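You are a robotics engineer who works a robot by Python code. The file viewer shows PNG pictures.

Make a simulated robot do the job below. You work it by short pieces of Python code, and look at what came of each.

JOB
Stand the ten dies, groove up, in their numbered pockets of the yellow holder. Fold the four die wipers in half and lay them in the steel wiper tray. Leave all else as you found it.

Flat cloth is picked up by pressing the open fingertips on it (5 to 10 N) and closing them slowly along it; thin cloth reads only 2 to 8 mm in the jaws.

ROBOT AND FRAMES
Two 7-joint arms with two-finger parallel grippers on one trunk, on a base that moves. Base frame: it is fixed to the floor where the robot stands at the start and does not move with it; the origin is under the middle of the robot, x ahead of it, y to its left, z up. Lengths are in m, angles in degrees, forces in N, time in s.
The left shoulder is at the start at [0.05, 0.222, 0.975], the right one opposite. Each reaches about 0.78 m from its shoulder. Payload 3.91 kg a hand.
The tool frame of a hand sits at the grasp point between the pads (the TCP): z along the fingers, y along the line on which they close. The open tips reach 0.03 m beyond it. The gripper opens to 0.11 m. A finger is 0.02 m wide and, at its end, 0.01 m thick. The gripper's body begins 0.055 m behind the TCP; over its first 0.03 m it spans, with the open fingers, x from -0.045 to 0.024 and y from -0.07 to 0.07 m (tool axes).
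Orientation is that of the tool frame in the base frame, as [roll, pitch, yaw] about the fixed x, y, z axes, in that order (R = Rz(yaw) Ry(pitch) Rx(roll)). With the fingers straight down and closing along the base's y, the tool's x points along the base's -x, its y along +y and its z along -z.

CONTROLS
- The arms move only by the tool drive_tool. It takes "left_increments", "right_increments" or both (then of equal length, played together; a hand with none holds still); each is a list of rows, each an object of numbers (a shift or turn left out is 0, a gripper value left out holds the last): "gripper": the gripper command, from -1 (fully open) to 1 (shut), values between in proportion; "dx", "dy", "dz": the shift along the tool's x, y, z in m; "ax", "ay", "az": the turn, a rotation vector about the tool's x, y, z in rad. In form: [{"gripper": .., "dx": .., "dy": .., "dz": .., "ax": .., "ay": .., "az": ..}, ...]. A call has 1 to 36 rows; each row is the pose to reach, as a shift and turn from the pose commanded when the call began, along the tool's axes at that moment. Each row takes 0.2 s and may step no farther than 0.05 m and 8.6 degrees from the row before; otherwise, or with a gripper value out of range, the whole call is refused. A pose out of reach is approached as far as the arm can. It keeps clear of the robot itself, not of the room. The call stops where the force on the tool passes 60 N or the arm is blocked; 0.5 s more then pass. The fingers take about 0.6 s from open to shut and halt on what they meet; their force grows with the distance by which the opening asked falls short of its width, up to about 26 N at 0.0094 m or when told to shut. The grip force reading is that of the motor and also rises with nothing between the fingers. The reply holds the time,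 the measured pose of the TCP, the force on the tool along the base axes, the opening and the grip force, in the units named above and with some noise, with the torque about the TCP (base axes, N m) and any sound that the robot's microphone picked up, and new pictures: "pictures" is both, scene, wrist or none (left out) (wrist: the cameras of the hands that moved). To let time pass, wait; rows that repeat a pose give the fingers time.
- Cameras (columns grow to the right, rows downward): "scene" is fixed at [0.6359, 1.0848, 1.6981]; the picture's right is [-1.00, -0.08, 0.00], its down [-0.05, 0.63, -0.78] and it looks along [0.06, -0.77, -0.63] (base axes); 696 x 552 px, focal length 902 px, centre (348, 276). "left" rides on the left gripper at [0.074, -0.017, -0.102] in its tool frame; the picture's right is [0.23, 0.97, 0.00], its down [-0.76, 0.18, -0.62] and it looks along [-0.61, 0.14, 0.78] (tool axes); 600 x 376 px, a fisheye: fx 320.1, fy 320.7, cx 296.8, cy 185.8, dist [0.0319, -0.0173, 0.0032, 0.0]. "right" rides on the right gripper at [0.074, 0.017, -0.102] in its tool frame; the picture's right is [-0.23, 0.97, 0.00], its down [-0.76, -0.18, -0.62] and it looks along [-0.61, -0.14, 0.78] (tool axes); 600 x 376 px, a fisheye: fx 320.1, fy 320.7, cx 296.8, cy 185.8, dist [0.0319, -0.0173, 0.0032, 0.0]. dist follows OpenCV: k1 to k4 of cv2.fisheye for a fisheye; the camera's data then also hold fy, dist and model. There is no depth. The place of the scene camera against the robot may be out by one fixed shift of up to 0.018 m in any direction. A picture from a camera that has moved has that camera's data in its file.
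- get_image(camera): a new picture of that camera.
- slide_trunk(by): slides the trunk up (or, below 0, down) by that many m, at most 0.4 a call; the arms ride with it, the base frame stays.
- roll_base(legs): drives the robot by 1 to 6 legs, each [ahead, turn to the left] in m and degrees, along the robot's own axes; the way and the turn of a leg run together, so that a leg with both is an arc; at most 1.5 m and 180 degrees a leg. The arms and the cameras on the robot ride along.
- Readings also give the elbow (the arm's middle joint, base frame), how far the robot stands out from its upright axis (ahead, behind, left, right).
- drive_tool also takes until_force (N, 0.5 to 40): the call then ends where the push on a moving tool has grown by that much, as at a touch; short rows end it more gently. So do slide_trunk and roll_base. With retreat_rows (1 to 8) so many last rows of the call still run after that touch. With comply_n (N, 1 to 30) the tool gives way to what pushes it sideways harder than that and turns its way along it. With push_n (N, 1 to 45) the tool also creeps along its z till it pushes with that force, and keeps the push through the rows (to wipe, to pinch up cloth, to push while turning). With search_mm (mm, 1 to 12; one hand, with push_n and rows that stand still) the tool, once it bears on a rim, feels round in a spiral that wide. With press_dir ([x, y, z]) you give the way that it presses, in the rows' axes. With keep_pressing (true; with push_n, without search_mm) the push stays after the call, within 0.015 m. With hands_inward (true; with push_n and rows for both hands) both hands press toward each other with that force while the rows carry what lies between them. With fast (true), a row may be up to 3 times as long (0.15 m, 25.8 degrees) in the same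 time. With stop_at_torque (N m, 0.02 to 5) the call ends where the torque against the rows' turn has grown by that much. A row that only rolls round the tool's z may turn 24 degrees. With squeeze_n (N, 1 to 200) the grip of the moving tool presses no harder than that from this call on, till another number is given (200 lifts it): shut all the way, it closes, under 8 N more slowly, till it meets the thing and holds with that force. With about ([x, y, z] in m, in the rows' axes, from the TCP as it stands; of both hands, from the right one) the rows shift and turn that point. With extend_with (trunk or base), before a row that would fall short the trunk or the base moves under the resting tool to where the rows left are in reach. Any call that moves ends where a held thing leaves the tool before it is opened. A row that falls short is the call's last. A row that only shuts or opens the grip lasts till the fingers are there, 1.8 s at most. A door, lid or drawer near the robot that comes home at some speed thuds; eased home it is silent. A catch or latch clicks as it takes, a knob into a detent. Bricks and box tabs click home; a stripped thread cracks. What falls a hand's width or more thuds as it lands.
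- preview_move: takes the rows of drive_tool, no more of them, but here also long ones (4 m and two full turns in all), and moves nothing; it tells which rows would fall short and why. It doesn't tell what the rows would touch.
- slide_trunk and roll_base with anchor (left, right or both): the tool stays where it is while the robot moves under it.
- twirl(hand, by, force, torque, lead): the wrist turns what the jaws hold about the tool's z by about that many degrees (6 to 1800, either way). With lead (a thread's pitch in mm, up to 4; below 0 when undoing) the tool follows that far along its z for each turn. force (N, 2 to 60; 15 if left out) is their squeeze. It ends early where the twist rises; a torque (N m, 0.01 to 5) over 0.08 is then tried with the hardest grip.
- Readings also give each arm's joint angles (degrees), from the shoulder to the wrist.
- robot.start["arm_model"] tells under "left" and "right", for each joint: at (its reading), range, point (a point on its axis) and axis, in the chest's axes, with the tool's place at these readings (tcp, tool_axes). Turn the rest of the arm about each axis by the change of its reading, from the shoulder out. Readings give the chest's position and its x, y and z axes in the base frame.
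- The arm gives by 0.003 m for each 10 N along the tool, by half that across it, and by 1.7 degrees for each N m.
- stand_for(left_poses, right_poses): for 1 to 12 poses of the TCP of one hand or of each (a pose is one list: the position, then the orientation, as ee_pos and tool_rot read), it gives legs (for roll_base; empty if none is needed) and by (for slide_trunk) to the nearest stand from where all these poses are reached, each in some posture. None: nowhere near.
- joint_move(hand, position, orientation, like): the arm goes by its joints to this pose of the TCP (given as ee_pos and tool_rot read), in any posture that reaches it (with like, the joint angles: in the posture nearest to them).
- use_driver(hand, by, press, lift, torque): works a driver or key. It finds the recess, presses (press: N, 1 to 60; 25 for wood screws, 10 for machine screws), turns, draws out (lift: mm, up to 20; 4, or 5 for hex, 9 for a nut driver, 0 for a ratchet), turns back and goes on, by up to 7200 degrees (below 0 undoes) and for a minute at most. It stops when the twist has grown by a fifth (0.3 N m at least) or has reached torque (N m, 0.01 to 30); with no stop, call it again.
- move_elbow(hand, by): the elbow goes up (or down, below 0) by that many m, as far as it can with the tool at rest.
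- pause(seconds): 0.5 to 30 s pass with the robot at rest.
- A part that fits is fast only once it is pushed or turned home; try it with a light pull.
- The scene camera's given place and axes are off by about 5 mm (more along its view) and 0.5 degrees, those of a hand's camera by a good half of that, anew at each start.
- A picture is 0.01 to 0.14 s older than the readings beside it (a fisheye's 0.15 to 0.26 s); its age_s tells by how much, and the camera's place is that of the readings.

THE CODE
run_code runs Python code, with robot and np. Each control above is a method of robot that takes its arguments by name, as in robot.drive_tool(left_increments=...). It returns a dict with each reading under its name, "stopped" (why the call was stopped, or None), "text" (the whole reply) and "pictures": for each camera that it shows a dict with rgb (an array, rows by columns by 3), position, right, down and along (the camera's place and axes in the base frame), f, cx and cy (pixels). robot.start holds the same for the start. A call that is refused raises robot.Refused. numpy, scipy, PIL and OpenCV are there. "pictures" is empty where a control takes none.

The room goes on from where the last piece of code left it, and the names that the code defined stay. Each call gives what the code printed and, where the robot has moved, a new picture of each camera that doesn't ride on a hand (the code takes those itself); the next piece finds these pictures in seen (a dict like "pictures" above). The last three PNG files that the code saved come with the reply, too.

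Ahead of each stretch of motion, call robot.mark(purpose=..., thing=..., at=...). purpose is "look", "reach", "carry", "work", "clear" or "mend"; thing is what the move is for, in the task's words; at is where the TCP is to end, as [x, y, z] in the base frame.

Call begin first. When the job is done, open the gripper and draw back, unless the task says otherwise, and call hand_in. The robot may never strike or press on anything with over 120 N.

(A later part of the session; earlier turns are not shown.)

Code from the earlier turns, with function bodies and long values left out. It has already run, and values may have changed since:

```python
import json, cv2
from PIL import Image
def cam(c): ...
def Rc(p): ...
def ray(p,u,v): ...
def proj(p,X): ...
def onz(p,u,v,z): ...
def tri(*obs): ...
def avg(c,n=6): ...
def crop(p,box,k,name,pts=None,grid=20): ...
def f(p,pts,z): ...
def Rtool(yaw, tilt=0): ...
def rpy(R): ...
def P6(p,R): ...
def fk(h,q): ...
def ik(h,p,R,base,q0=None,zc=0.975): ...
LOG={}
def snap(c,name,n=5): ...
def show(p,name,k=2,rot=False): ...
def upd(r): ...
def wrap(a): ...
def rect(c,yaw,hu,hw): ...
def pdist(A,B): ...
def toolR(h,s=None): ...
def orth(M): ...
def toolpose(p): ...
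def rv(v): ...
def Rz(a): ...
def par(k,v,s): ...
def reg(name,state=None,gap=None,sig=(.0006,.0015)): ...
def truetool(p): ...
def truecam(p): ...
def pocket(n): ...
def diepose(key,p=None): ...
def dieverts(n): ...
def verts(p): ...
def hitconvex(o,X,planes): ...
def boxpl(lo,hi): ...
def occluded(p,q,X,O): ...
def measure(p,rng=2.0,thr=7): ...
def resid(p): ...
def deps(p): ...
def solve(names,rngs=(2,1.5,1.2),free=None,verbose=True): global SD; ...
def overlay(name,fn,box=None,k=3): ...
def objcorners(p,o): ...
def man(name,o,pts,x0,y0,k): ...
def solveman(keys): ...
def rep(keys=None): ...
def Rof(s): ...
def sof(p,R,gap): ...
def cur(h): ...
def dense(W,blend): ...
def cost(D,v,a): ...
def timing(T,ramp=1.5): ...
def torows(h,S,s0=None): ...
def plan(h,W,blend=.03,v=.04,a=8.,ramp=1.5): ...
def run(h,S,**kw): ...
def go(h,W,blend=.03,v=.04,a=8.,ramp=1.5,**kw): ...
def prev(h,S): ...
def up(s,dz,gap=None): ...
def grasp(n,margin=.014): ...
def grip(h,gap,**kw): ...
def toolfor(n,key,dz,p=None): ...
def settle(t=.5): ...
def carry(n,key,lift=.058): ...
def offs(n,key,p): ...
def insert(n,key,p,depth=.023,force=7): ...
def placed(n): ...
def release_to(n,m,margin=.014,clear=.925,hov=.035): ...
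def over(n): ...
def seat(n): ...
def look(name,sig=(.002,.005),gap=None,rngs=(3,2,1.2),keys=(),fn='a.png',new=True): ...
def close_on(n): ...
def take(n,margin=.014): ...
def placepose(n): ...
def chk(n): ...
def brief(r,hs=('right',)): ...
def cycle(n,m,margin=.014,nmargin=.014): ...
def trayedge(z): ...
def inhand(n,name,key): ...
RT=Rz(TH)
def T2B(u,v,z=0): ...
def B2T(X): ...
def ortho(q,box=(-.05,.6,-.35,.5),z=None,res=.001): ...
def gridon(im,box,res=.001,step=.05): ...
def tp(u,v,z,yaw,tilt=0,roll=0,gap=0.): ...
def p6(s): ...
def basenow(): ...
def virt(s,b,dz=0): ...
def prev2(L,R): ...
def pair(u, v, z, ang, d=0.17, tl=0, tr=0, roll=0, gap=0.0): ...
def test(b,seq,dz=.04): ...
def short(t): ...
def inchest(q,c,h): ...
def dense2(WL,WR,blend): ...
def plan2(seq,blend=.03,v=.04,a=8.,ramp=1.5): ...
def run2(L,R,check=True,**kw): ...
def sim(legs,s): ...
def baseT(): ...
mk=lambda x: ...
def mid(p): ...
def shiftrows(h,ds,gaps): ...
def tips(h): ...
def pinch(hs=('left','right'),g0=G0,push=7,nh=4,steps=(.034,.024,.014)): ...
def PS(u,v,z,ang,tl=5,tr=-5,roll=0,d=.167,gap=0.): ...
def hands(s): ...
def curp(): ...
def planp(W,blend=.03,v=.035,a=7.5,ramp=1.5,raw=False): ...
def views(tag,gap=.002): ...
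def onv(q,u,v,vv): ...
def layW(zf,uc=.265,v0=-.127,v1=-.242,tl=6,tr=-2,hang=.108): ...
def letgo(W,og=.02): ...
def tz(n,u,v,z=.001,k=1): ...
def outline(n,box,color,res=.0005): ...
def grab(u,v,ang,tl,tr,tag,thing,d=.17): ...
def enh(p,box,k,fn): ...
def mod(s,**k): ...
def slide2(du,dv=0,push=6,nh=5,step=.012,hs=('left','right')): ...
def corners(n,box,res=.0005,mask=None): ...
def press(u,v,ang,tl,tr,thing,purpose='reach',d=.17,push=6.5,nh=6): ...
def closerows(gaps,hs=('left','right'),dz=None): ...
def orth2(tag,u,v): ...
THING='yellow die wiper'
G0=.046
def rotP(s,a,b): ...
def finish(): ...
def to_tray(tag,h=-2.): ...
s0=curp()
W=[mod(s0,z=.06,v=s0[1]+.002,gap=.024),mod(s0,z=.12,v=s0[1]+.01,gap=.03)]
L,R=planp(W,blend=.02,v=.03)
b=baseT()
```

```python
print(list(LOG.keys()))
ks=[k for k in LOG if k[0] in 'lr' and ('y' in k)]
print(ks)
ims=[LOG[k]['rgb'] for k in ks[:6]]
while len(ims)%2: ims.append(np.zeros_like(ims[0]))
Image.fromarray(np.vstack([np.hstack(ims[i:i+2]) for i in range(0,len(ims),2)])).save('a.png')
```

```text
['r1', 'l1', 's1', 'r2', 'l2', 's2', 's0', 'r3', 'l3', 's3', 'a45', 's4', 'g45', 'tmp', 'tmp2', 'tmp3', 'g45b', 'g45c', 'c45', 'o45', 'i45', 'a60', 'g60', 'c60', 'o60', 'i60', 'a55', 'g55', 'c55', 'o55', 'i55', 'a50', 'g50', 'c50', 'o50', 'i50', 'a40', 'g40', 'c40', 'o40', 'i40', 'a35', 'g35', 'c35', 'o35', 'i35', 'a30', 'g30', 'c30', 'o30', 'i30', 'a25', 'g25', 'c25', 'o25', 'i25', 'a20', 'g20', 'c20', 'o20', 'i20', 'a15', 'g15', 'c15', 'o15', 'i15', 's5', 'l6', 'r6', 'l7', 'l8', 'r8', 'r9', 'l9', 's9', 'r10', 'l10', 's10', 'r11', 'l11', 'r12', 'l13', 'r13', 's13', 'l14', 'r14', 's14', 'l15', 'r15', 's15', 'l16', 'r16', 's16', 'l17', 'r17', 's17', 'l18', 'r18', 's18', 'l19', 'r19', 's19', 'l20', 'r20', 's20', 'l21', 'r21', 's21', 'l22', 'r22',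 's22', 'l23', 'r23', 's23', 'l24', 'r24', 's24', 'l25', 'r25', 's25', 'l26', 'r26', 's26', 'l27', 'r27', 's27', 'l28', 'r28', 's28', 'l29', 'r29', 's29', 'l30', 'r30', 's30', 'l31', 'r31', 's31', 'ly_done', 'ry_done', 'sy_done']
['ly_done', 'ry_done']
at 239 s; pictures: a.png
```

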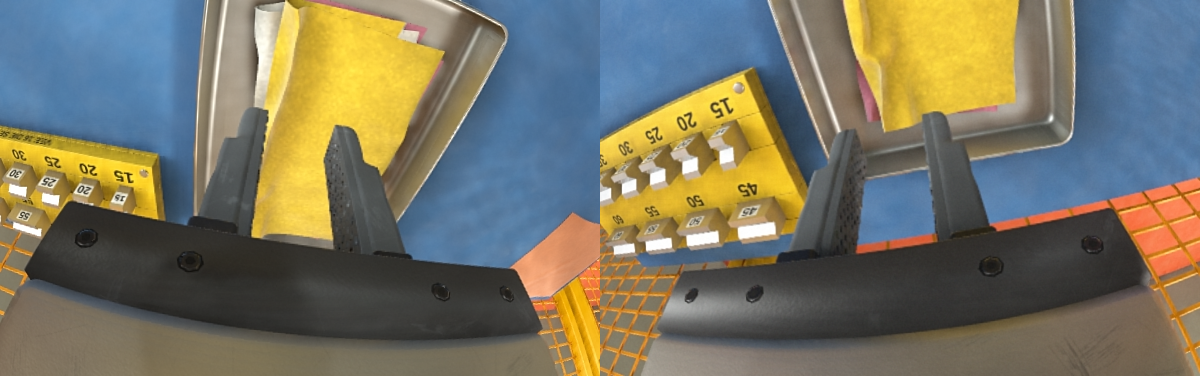

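```python
ks=['l27','r27','l28','r28','l6','r6']
ims=[LOG[k]['rgb'] for k in ks]
Image.fromarray(np.vstack([np.hstack(ims[i:i+2]) for i in range(0,len(ims),2)])).save('a.png')
for k in ks: print(k,B2T(LOG[k]['position']).round(3))
b=baseT()
for hd in (19,21):
  for (u,z,tl,tr,roll,d) in ((.315,0,5,-6,0,.17),(.315,0,5,-12,0,.17),(.315,.03,5,-12,0,.17),(.305,.05,5,-12,0,.17),(.28,.08,5,-12,0,.17),(.26,.08,5,-6,0,.17),(.26,.155,5,-6,0,.17),(.22,.155,5,-6,0,.17)):
    s=PS(u,.322,z,-91.3,tl,tr,roll,d=d,gap=G0)
    pre=rotP(s,b[2]-hd,b)
    l,r=hands(pre)
    lm,rm=hands(mod(rotP(PS(.132,.321,.08,-91.2,5,-6,d=.17,gap=G0),b[2]-hd,b)))
    try:
        t=prev2(np.array([lm,l]),np.array([rm,r]))
    except robot.Refused as e: t='REF '+str(e)
    print(hd,(u,z,tl,tr,roll,d),short(t)[:260])
```

```text
l27 [0.118 0.491 1.028]
r27 [0.148 0.296 1.04 ]
l28 [0.119 0.491 0.948]
r28 [0.149 0.297 0.962]
l6 [0.1   0.23  1.107]
r6 [0.146 0.04  1.12 ]
19 (0.315, 0, 5, -6, 0, 0.17) OK
19 (0.315, 0, 5, -12, 0, 0.17) OK
19 (0.315, 0.03, 5, -12, 0, 0.17) OK
19 (0.305, 0.05, 5, -12, 0, 0.17) OK
19 (0.28, 0.08, 5, -12, 0, 0.17) OK
19 (0.26, 0.08, 5, -6, 0, 0.17) OK
19 (0.26, 0.155, 5, -6, 0, 0.17) OK
19 (0.22, 0.155, 5, -6, 0, 0.17) OK
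21 (0.315, 0, 5, -6, 0, 0.17) OK
21 (0.315, 0, 5, -12, 0, 0.17) OK
21 (0.315, 0.03, 5, -12, 0, 0.17) OK
21 (0.305, 0.05, 5, -12, 0, 0.17) OK
21 (0.28, 0.08, 5, -12, 0, 0.17) OK
21 (0.26, 0.08, 5, -6, 0, 0.17) OK
21 (0.26, 0.155, 5, -6, 0, 0.17) OK
21 (0.22, 0.155, 5, -6, 0, 0.17) OK
at 239 s; pictures: scene, a.png
```

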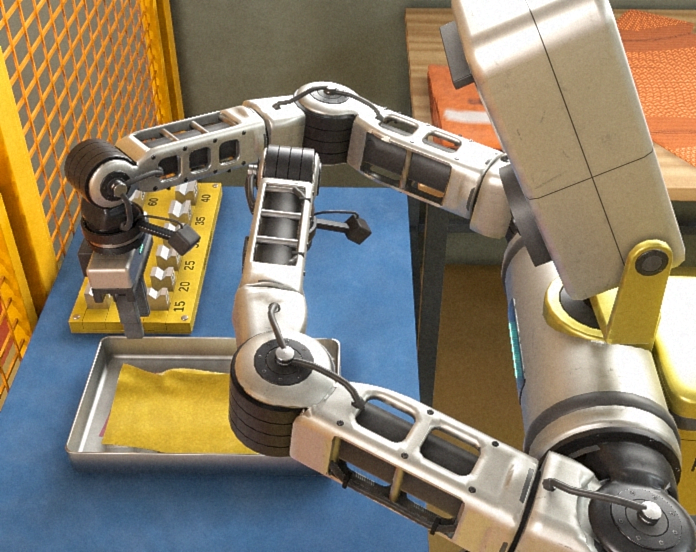

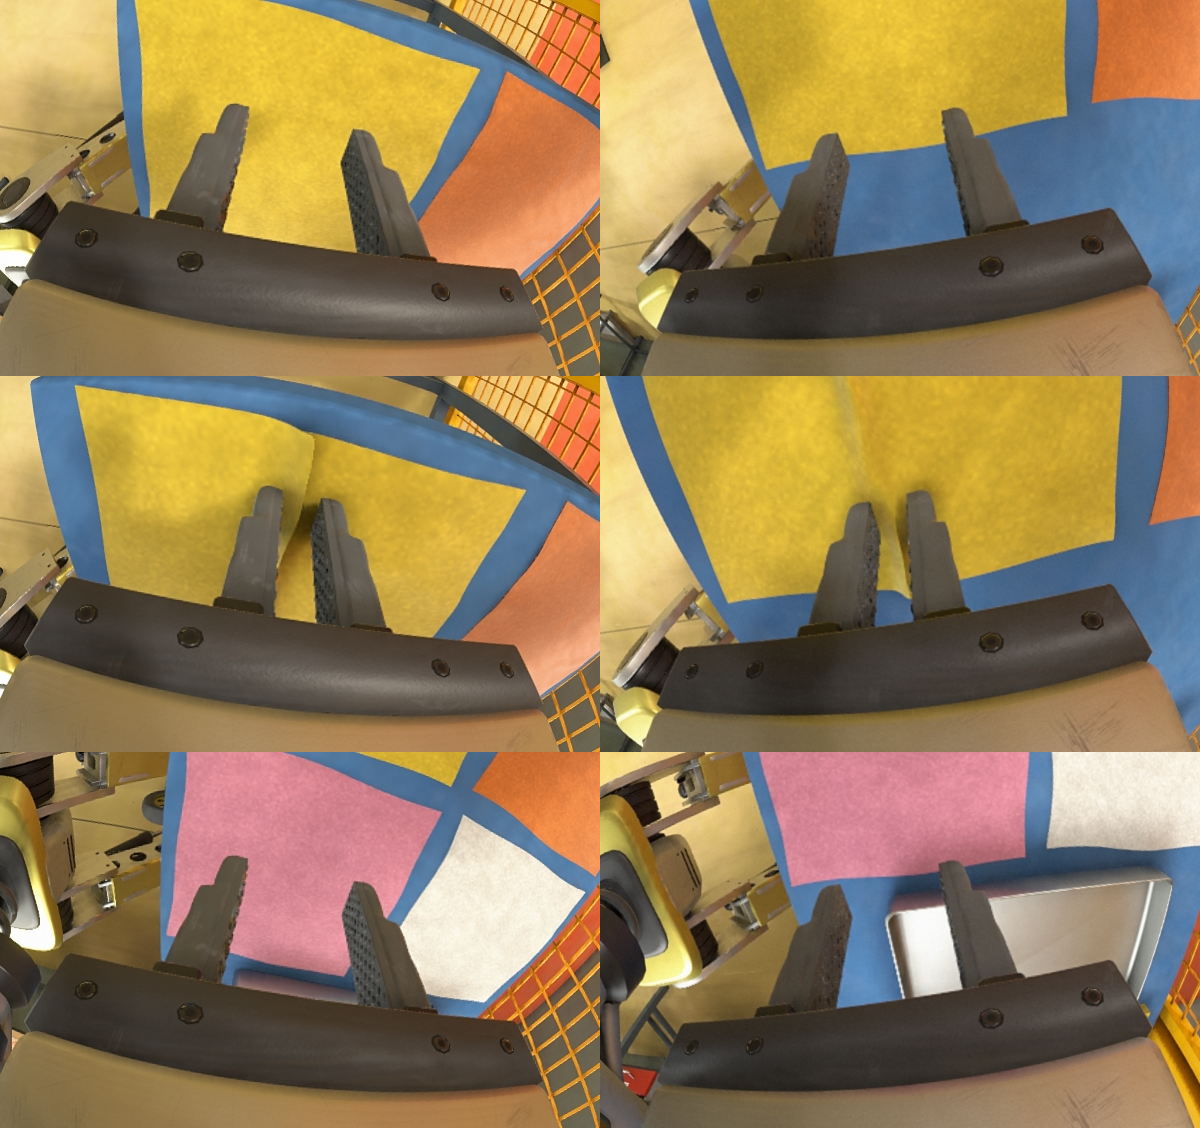

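```python
THING='orange die wiper'; G0=.046
b=baseT(); HD=20
hv=PS(.285,.322,.075,-91.3,5,-8,d=.17,gap=G0); pre=rotP(hv,b[2]-HD,b)
print(pre.round(3))
L,R=planp([pre]); print(len(L)); print([B2T(x[:3]).round(3) for x in L[::4]],[B2T(x[:3]).round(3) for x in R[::4]])
robot.mark(purpose='reach',thing=THING,at=R[-1][:3].tolist())
r=run2(L,R)
if r and not r['stopped']:
    robot.mark(purpose='reach',thing=THING,at=hands(hv)[1][:3].tolist())
    r=upd(robot.roll_base(legs=[[0,float(HD-b[2])]]));brief(r,('left','right'));print(baseT(),curp())
    views('o1',gap=G0); orth2('o1',.39,.322)
```

```text
[   0.387    0.12     0.075 -113.351    5.      -8.       0.       0.17     0.046]
17
[array([ 0.179, -0.22 ,  0.971]), array([ 0.221, -0.092,  0.96 ]), array([0.285, 0.029, 0.948]), array([0.36 , 0.133, 0.936]), array([0.422, 0.201, 0.926])] [array([ 0.352, -0.228,  0.971]), array([ 0.371, -0.181,  0.96 ]), array([ 0.373, -0.122,  0.948]), array([ 0.362, -0.043,  0.936]), array([0.352, 0.038, 0.926])]
t 242.7 l [   1.0078    0.7279    0.9246 -109.6       5.2       0.2   ] F [-1.2, -3.0, 1.8] gap 0.0456 0.1 q [89, 28, -82, 47, 89, -95, -93] cz 1.0912
t 242.7 r [   0.9476    0.5624    0.9267 -109.4      -7.9      -0.2   ] F [0.3, -0.6, 0.3] gap 0.044 0.1 q [94, -10, -92, 45, -83, 83, -14] cz 1.0912
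t 244.5 l [  0.859    0.9289   0.9247 -87.3      5.2      0.3   ] F [1.1, 0.4, 0.9] gap 0.0456 0.0 q [89, 28, -82, 46, 89, -95, -93] cz 1.0912
t 244.5 r [  0.865    0.7528   0.9267 -87.1     -8.      -0.2   ] F [0.7, 1.1, 0.6] gap 0.044 0.0 q [94, -10, -92, 45, -83, 83, -14] cz 1.0912
[-0.1816 -0.0408 20.1416] [  0.2843   0.3232   0.0745 -92.0183   5.2     -8.       0.05     0.1695   0.046 ]
at 245 s; pictures: scene, a.png, b.png, c.png
```

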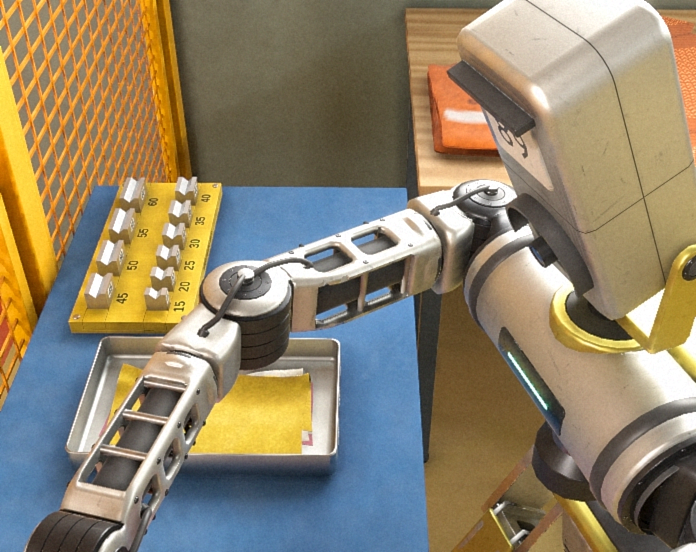

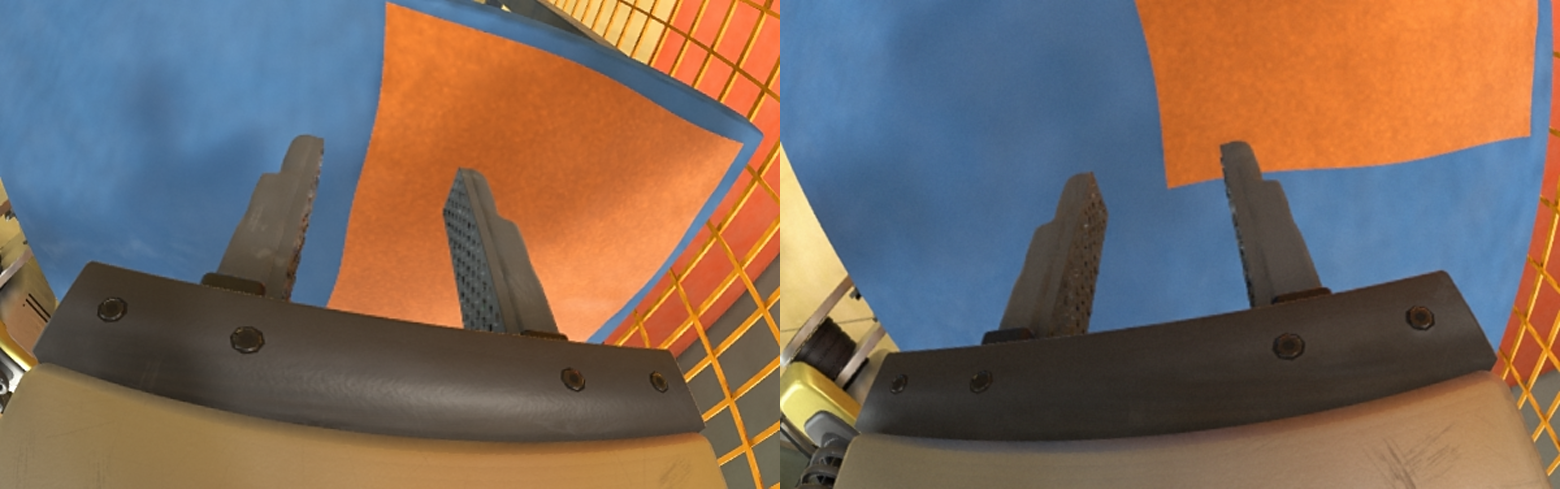

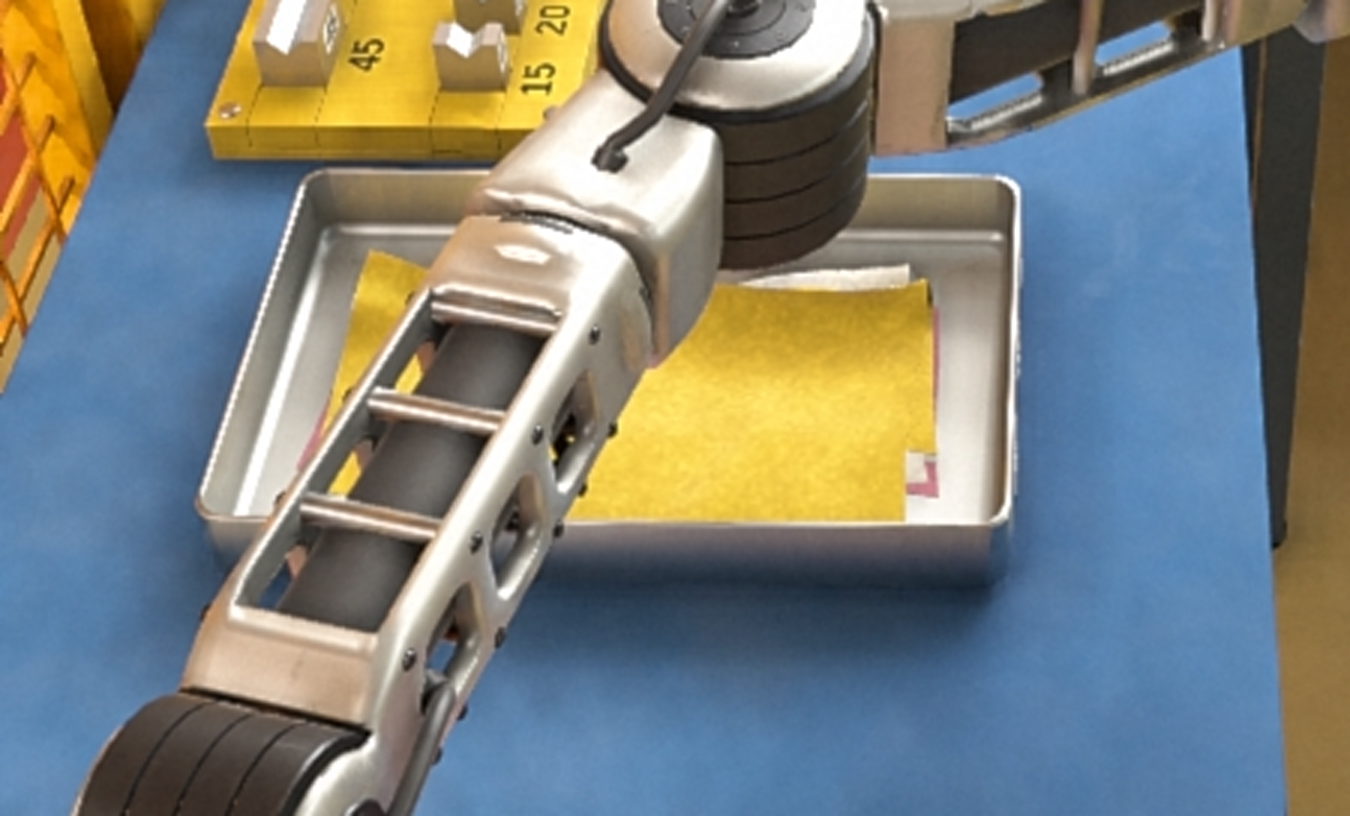

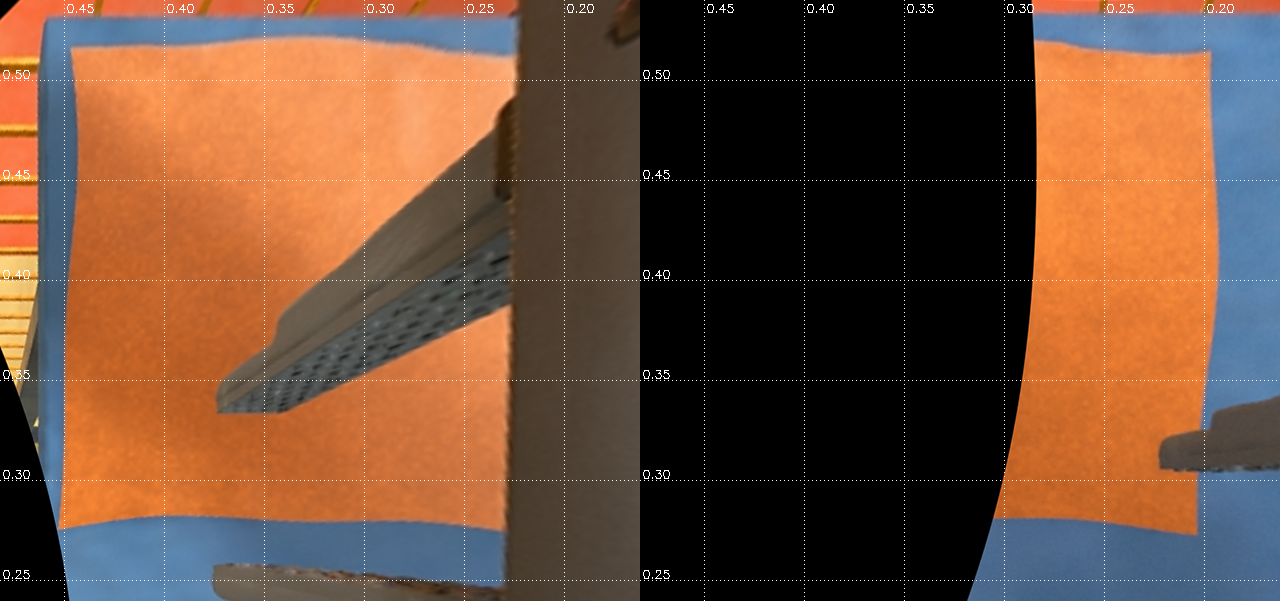

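```python
ok=press(.318,.325,-91.3,5,-8,THING)
if ok:
    robot.mark(purpose='work',thing=THING,at=(cur('right')[:3]+RT@np.array([-.14,0,0])).tolist())
    r=slide2(-.14,0,push=6,nh=1,step=.014)
    print(curp(),tips('left'),tips('right'))
    views('o2',gap=G0); orth2('o2',.255,.322)
```

```text
t 246.0 l [  0.8906   0.9338   0.854  -87.3      4.9      0.    ] F [0.0, -0.5, 1.8] gap 0.0456 0.0 q [84, 11, -81, 14, 86, -88, -109] cz 1.0912
t 246.0 r [  0.899    0.757    0.8542 -87.5     -8.       0.1   ] F [1.4, 0.9, 0.6] gap 0.044 0.1 q [86, -17, -95, 25, -85, 78, -27] cz 1.0912
t 247.3 l [  0.8909   0.9325   0.8518 -87.4      4.8      0.    ] F [2.1, 1.9, 6.6] gap 0.0456 0.0 q [84, 10, -81, 12, 86, -88, -110] cz 1.0912
t 247.3 r [  0.8991   0.7568   0.8523 -87.5     -8.       0.    ] F [0.9, -0.4, 6.6] gap 0.044 0.7 q [85, -18, -95, 24, -85, 77, -27] cz 1.0912
[0.3192 0.4096 0.0005] [0.3158 0.2402 0.0012]
t 250.2 l [  0.7533   0.9232   0.852  -87.4      4.8      0.3   ] F [3.4, 0.4, 6.2] gap 0.0452 0.0 q [76, 52, -78, 83, 86, -89, -81] cz 1.0912
t 250.2 r [  0.7618   0.7477   0.8525 -87.6     -8.2      0.4   ] F [3.8, 0.8, 4.8] gap 0.0456 0.0 q [88, -8, -98, 70, -91, 74, 10] cz 1.0912
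[  0.1799   0.325    0.0011 -91.0484   4.8     -8.2      0.35     0.1691   0.046 ] [0.1815 0.4095 0.0007] [0.1784 0.2404 0.0014]
at 250 s; pictures: scene, a.png, b.png, c.png
```

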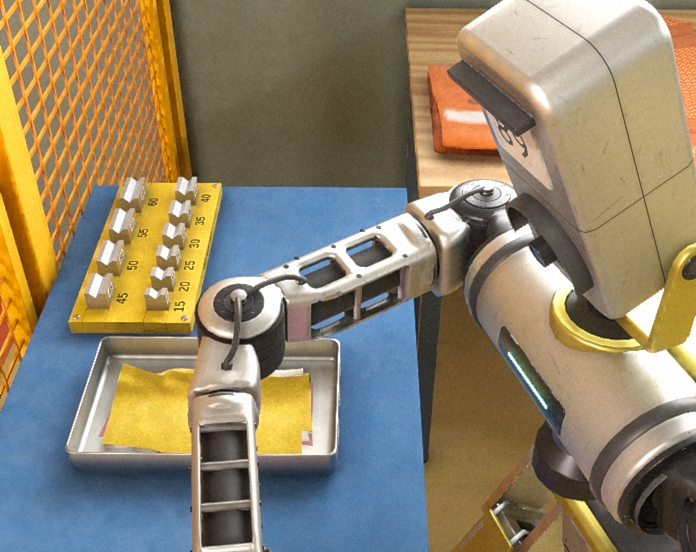

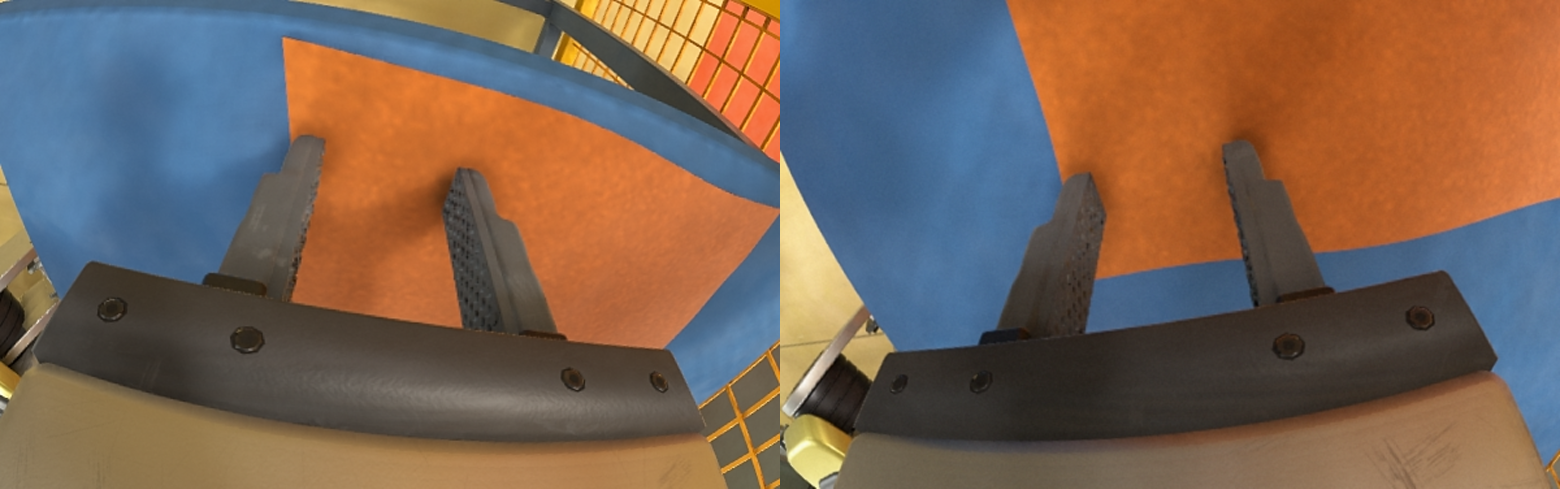

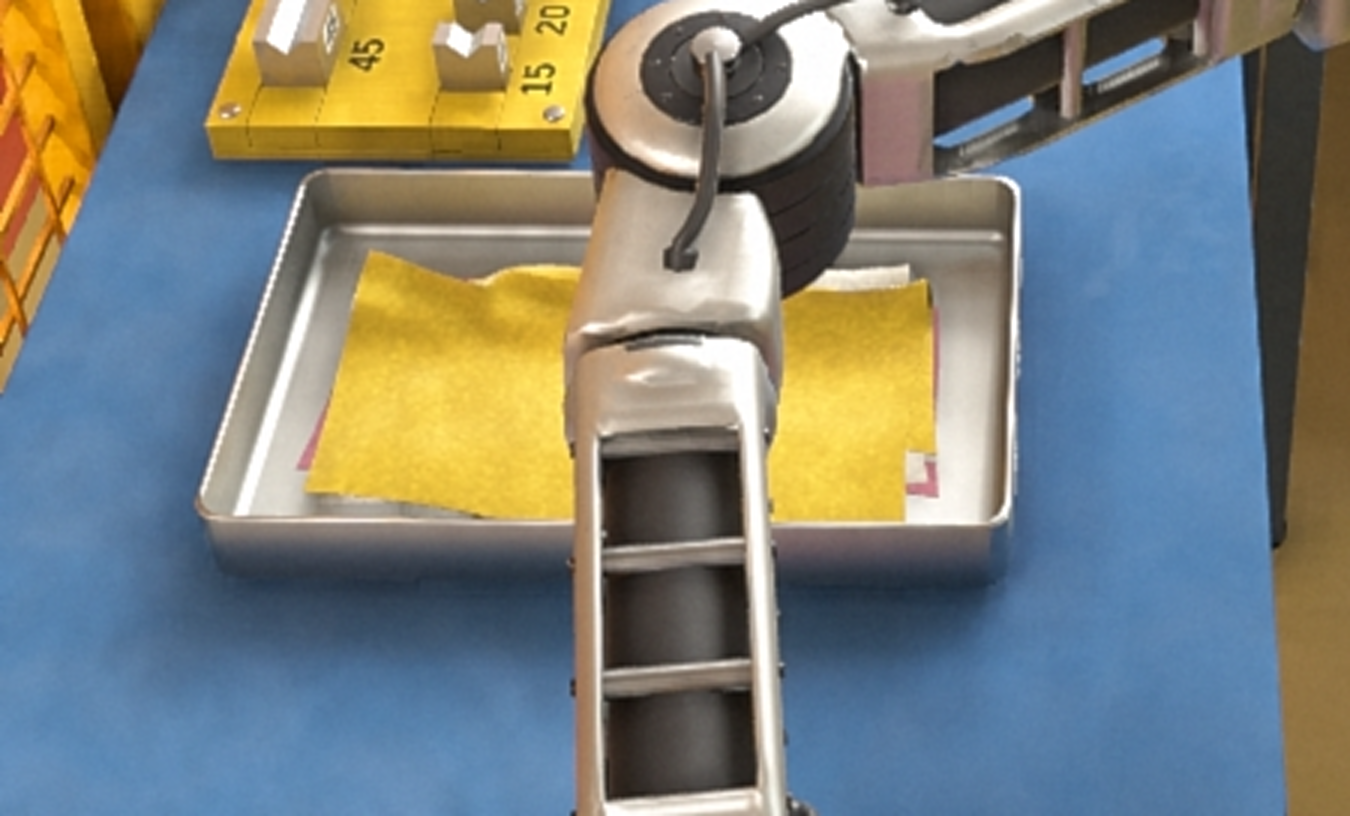

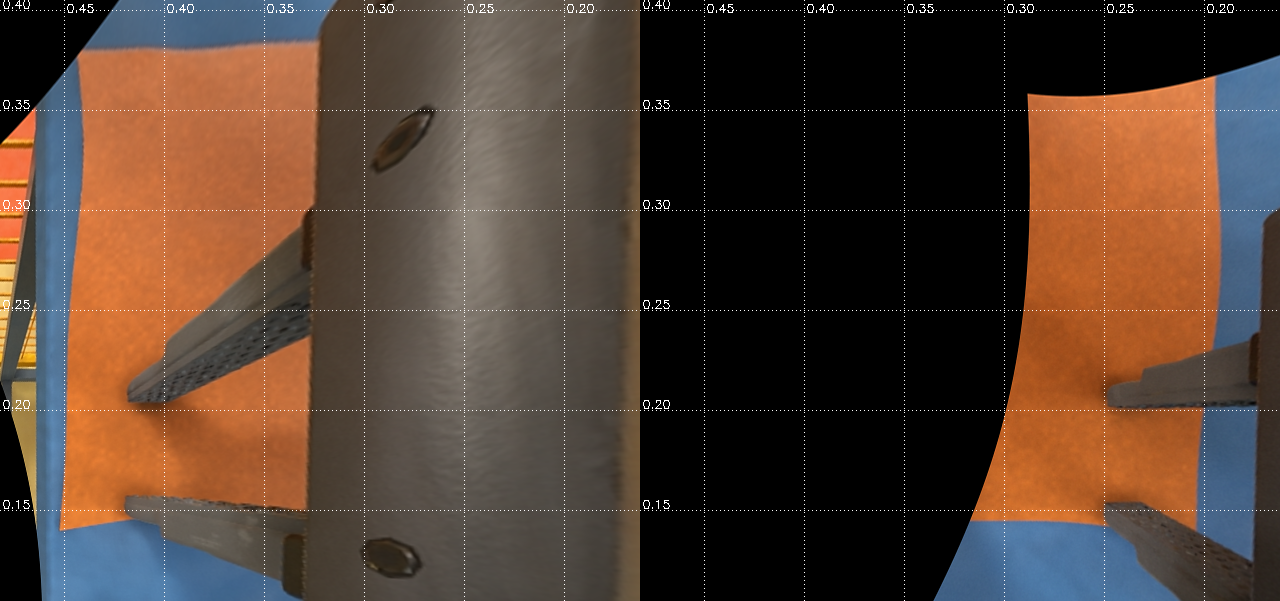

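```python
s0=curp()
hv=PS(.258,.324,.055,-91.3,5,-6,d=.17,gap=G0)
L,R=planp([mod(s0,z=.04),hv],blend=.025,v=.03);print(len(L))
robot.mark(purpose='reach',thing=THING,at=R[-1][:3].tolist())
r=run2(L,R)
views('o3',gap=G0); orth2('o3',.258,.324); print(curp())
```

```text
6
t 251.9 l [  0.8304   0.9281   0.9028 -87.4      5.2     -0.3   ] F [-0.6, -2.1, 2.7] gap 0.0456 0.1 q [83, 35, -76, 58, 85, -96, -89] cz 1.0911
t 251.9 r [  0.8372   0.753    0.9024 -87.3     -5.9     -0.6   ] F [-0.8, 0.9, -1.4] gap 0.0462 0.1 q [92, -10, -94, 50, -84, 82, -8] cz 1.0911
[  0.2559   0.3243   0.0514 -91.6915   5.2     -5.9     -0.45     0.1696   0.046 ]
at 252 s; pictures: scene, a.png, b.png, c.png
```

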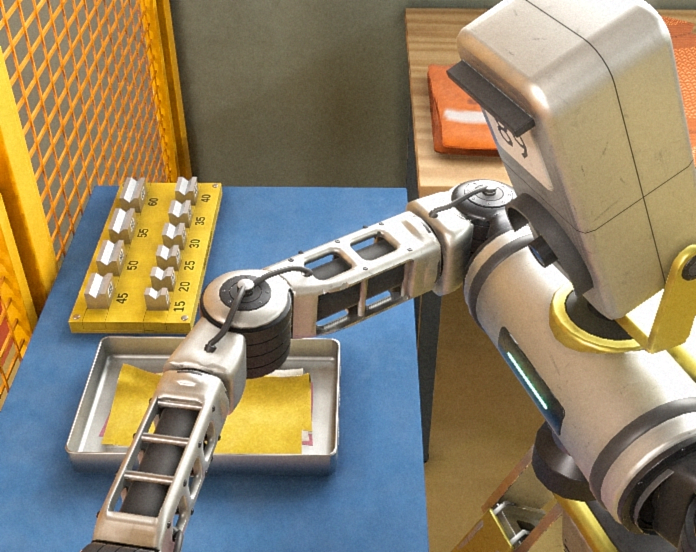

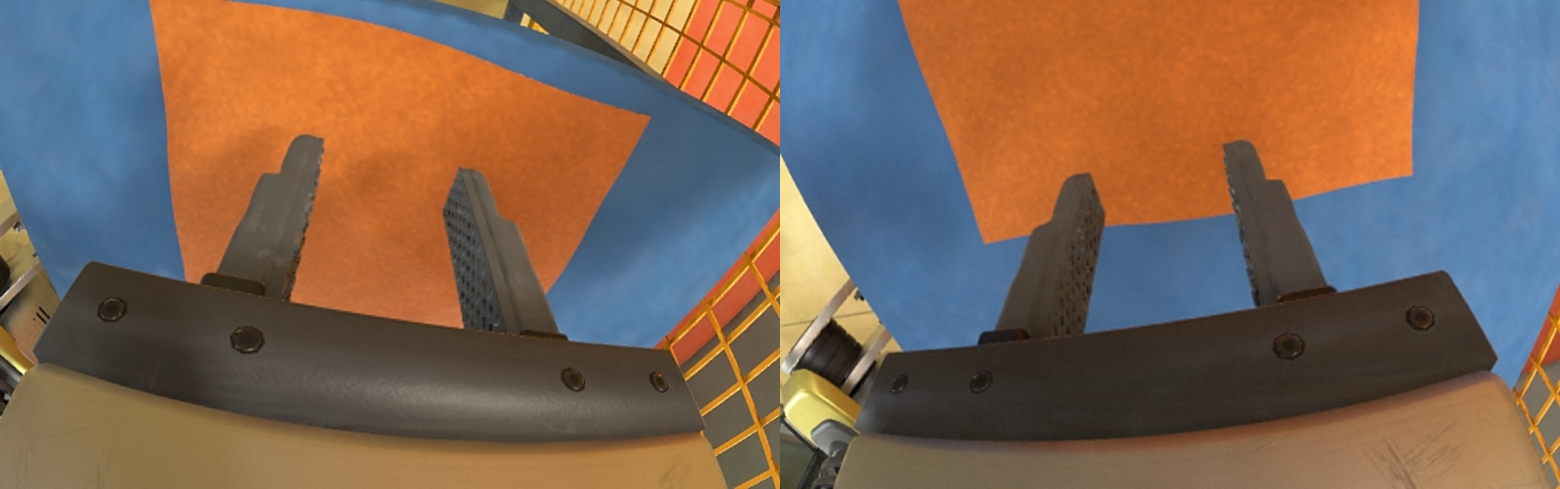

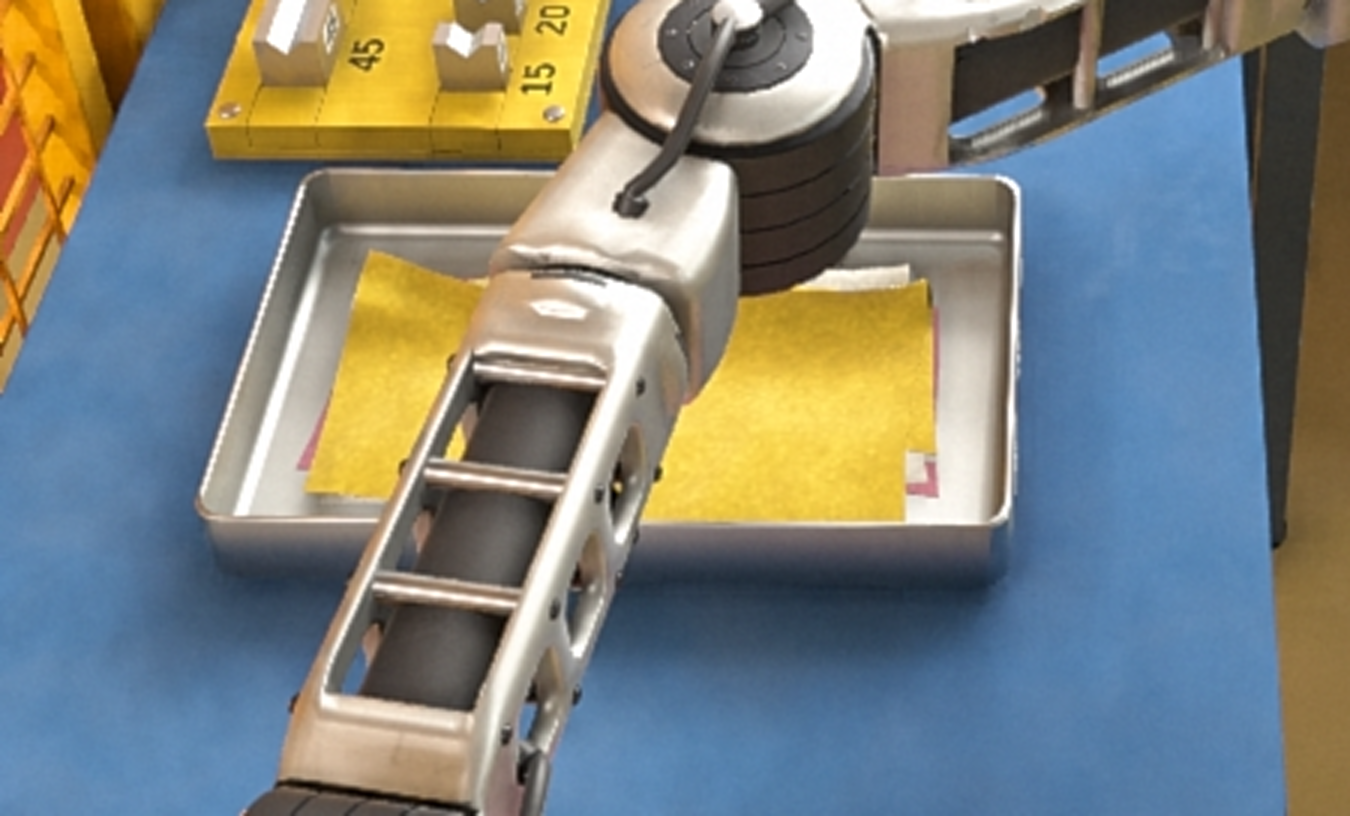

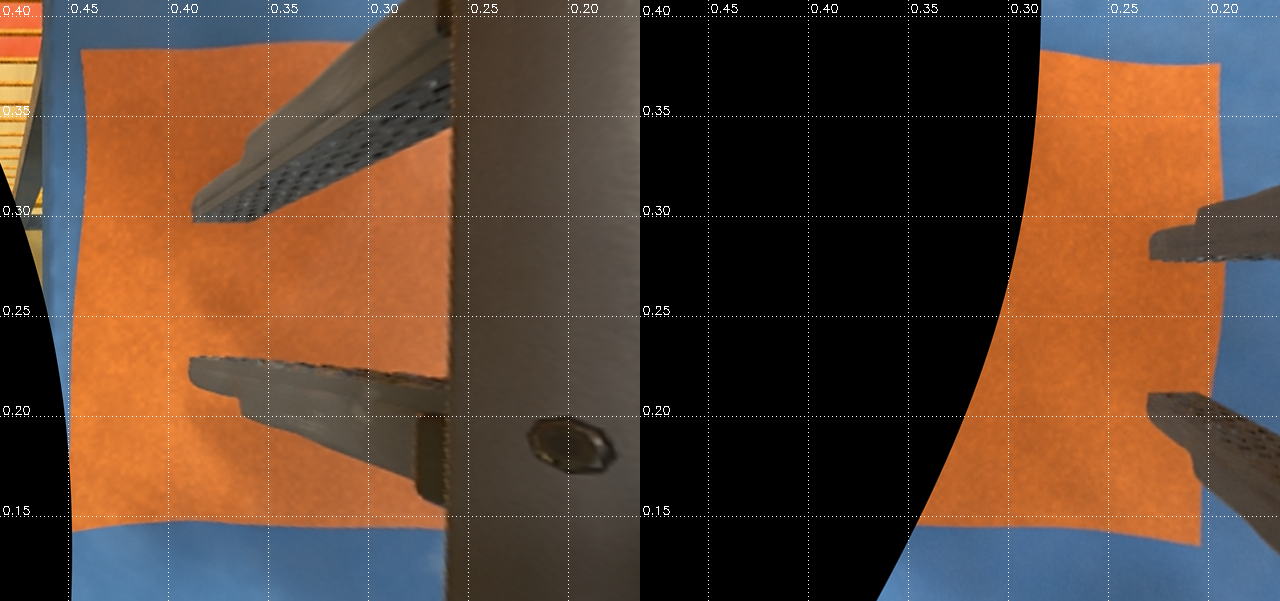

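```python
views('o3b',gap=G0)
print('FL',tz('lo3b',650,117,k=1.3),'NR',tz('ro3b',985-780,244,k=1.3),'FR',tz('ro3b',1412-780,175,k=1.3),'NL',tz('lo2',283,38,k=1.3))
ok=press(.2605,.3235,-92.7,5,-6,THING)
if ok:
    robot.mark(purpose='work',thing=THING,at=cur('right')[:3].tolist())
    closerows([.040,.034,.028,.022,.015])
    views('o4',gap=.015); orth2('o4',.258,.324); print(curp())
```

```text
FL [0.3831 0.4434] NR [0.1357 0.2036] FR [0.3765 0.194 ] NL [0.1402 0.452 ]
t 253.1 l [  0.8364   0.9284   0.854  -88.7      5.2     -0.3   ] F [0.0, 0.8, 1.5] gap 0.0456 0.0 q [80, 33, -79, 55, 85, -90, -92] cz 1.0909
t 253.1 r [  0.8408   0.7523   0.8543 -88.5     -5.8      0.    ] F [1.4, 1.2, 1.5] gap 0.0462 0.0 q [87, -11, -97, 49, -87, 78, -8] cz 1.0909
t 254.5 l [  0.8363   0.9277   0.8518 -88.8      4.9     -0.    ] F [-0.6, 0.8, 5.1] gap 0.0458 0.3 q [79, 34, -78, 55, 84, -90, -92] cz 1.091
t 254.5 r [  0.8408   0.7527   0.852  -89.      -6.       0.1   ] F [0.9, 0.3, 8.2] gap 0.0448 0.0 q [87, -11, -97, 48, -87, 78, -8] cz 1.091
[0.2644 0.4084 0.0005] [0.2574 0.239  0.0008]
t 256.7 l [  0.8367   0.9267   0.8518 -89.       5.      -0.1   ] F [-1.6, -0.1, 7.0] gap 0.0136 0.9 q [79, 33, -78, 55, 84, -90, -92] cz 1.0909
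t 256.7 r [  0.8394   0.7534   0.852  -88.7     -6.       0.1   ] F [-1.1, 2.1, 6.1] gap 0.0134 1.4 q [87, -11, -97, 48, -87, 77, -8] cz 1.0909
[  0.2603   0.3236   0.0007 -92.9318   5.      -6.      -0.       0.1678   0.015 ]
at 257 s; pictures: scene, a.png, b.png, c.png
```

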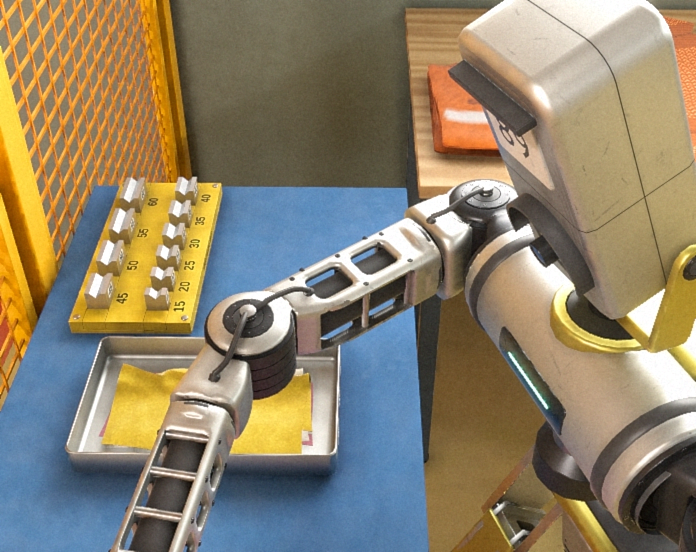

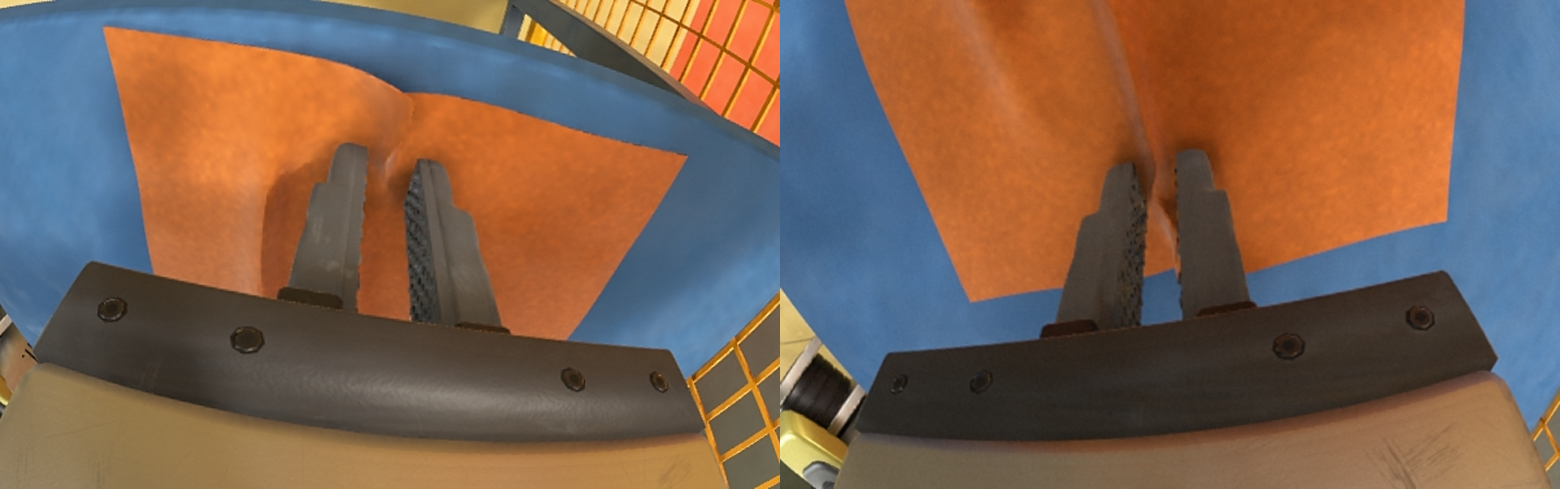

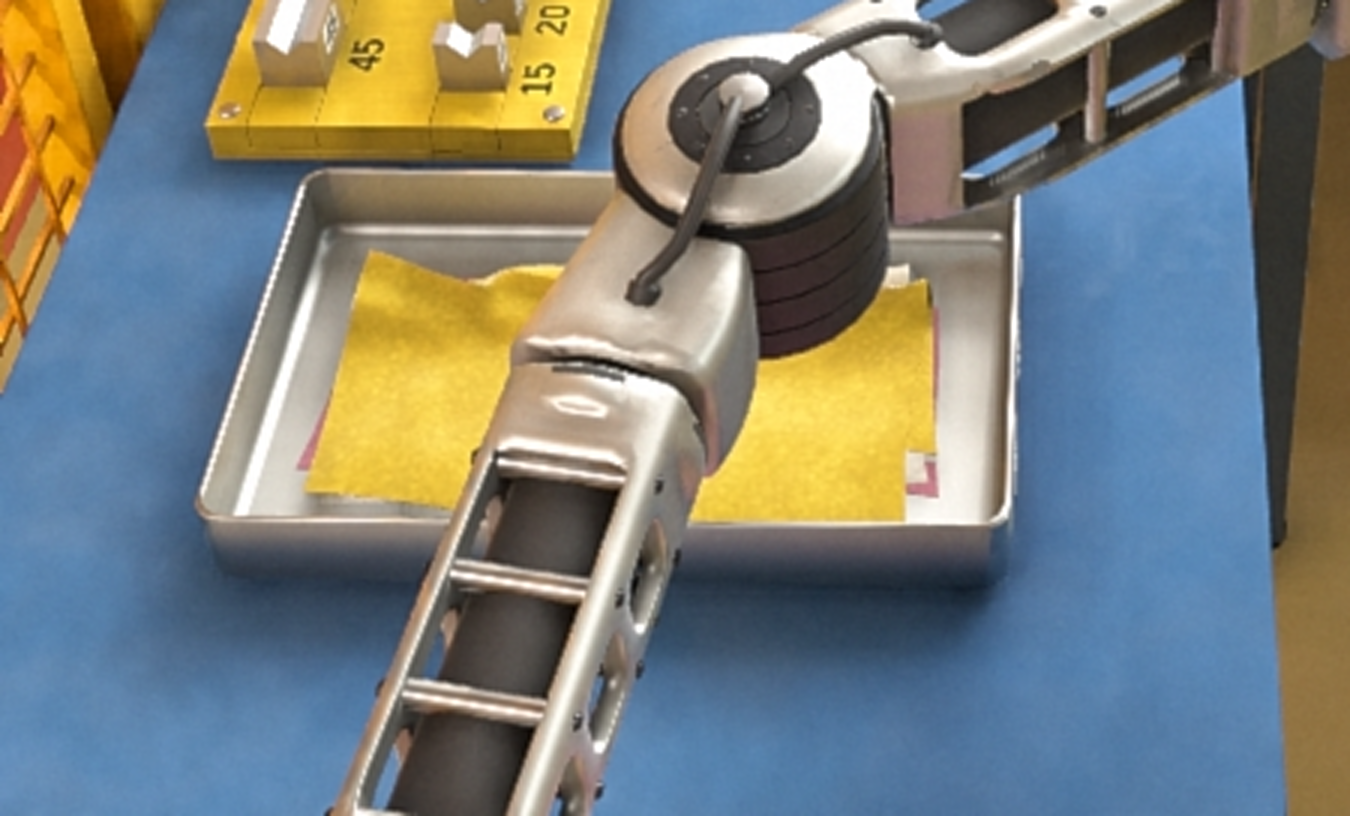

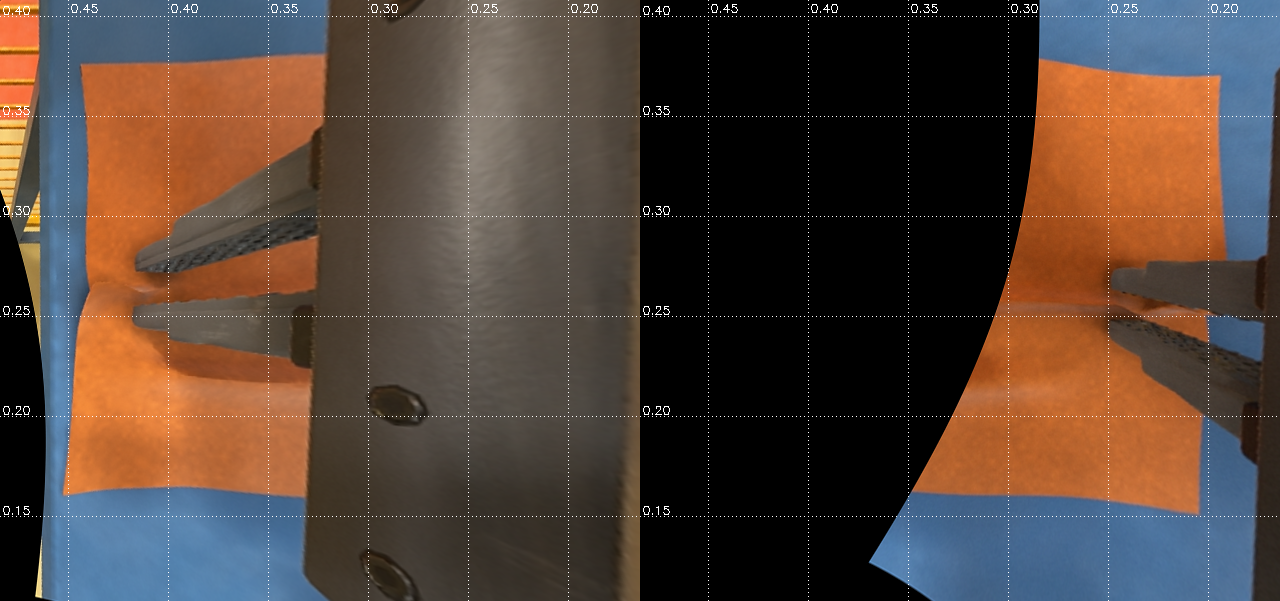

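```python
views('o4b',gap=.015)
def zz(k,box,f=4):
    im=LOG[k]['rgb'][box[1]:box[3],box[0]:box[2]]
    im=cv2.resize(im,None,fx=f,fy=f,interpolation=cv2.INTER_CUBIC)
    lab=cv2.cvtColor(im,cv2.COLOR_RGB2LAB); lab[...,0]=cv2.createCLAHE(2.5,(3,3)).apply(lab[...,0]); return cv2.cvtColor(lab,cv2.COLOR_LAB2RGB)
Image.fromarray(np.hstack([zz('lo4b',(170,40,380,270)),zz('ro4b',(170,30,380,260))])).save('a.png')
Image.fromarray(np.hstack([zz('l28',(170,40,380,270)),zz('r28',(170,30,380,260))])).save('b.png')
Image.fromarray(np.vstack([np.hstack([LOG['l'+k]['rgb'],LOG['r'+k]['rgb']]) for k in ('29','30','31')])).save('c.png')
```

```text
at 257 s; pictures: a.png, b.png, c.png
```

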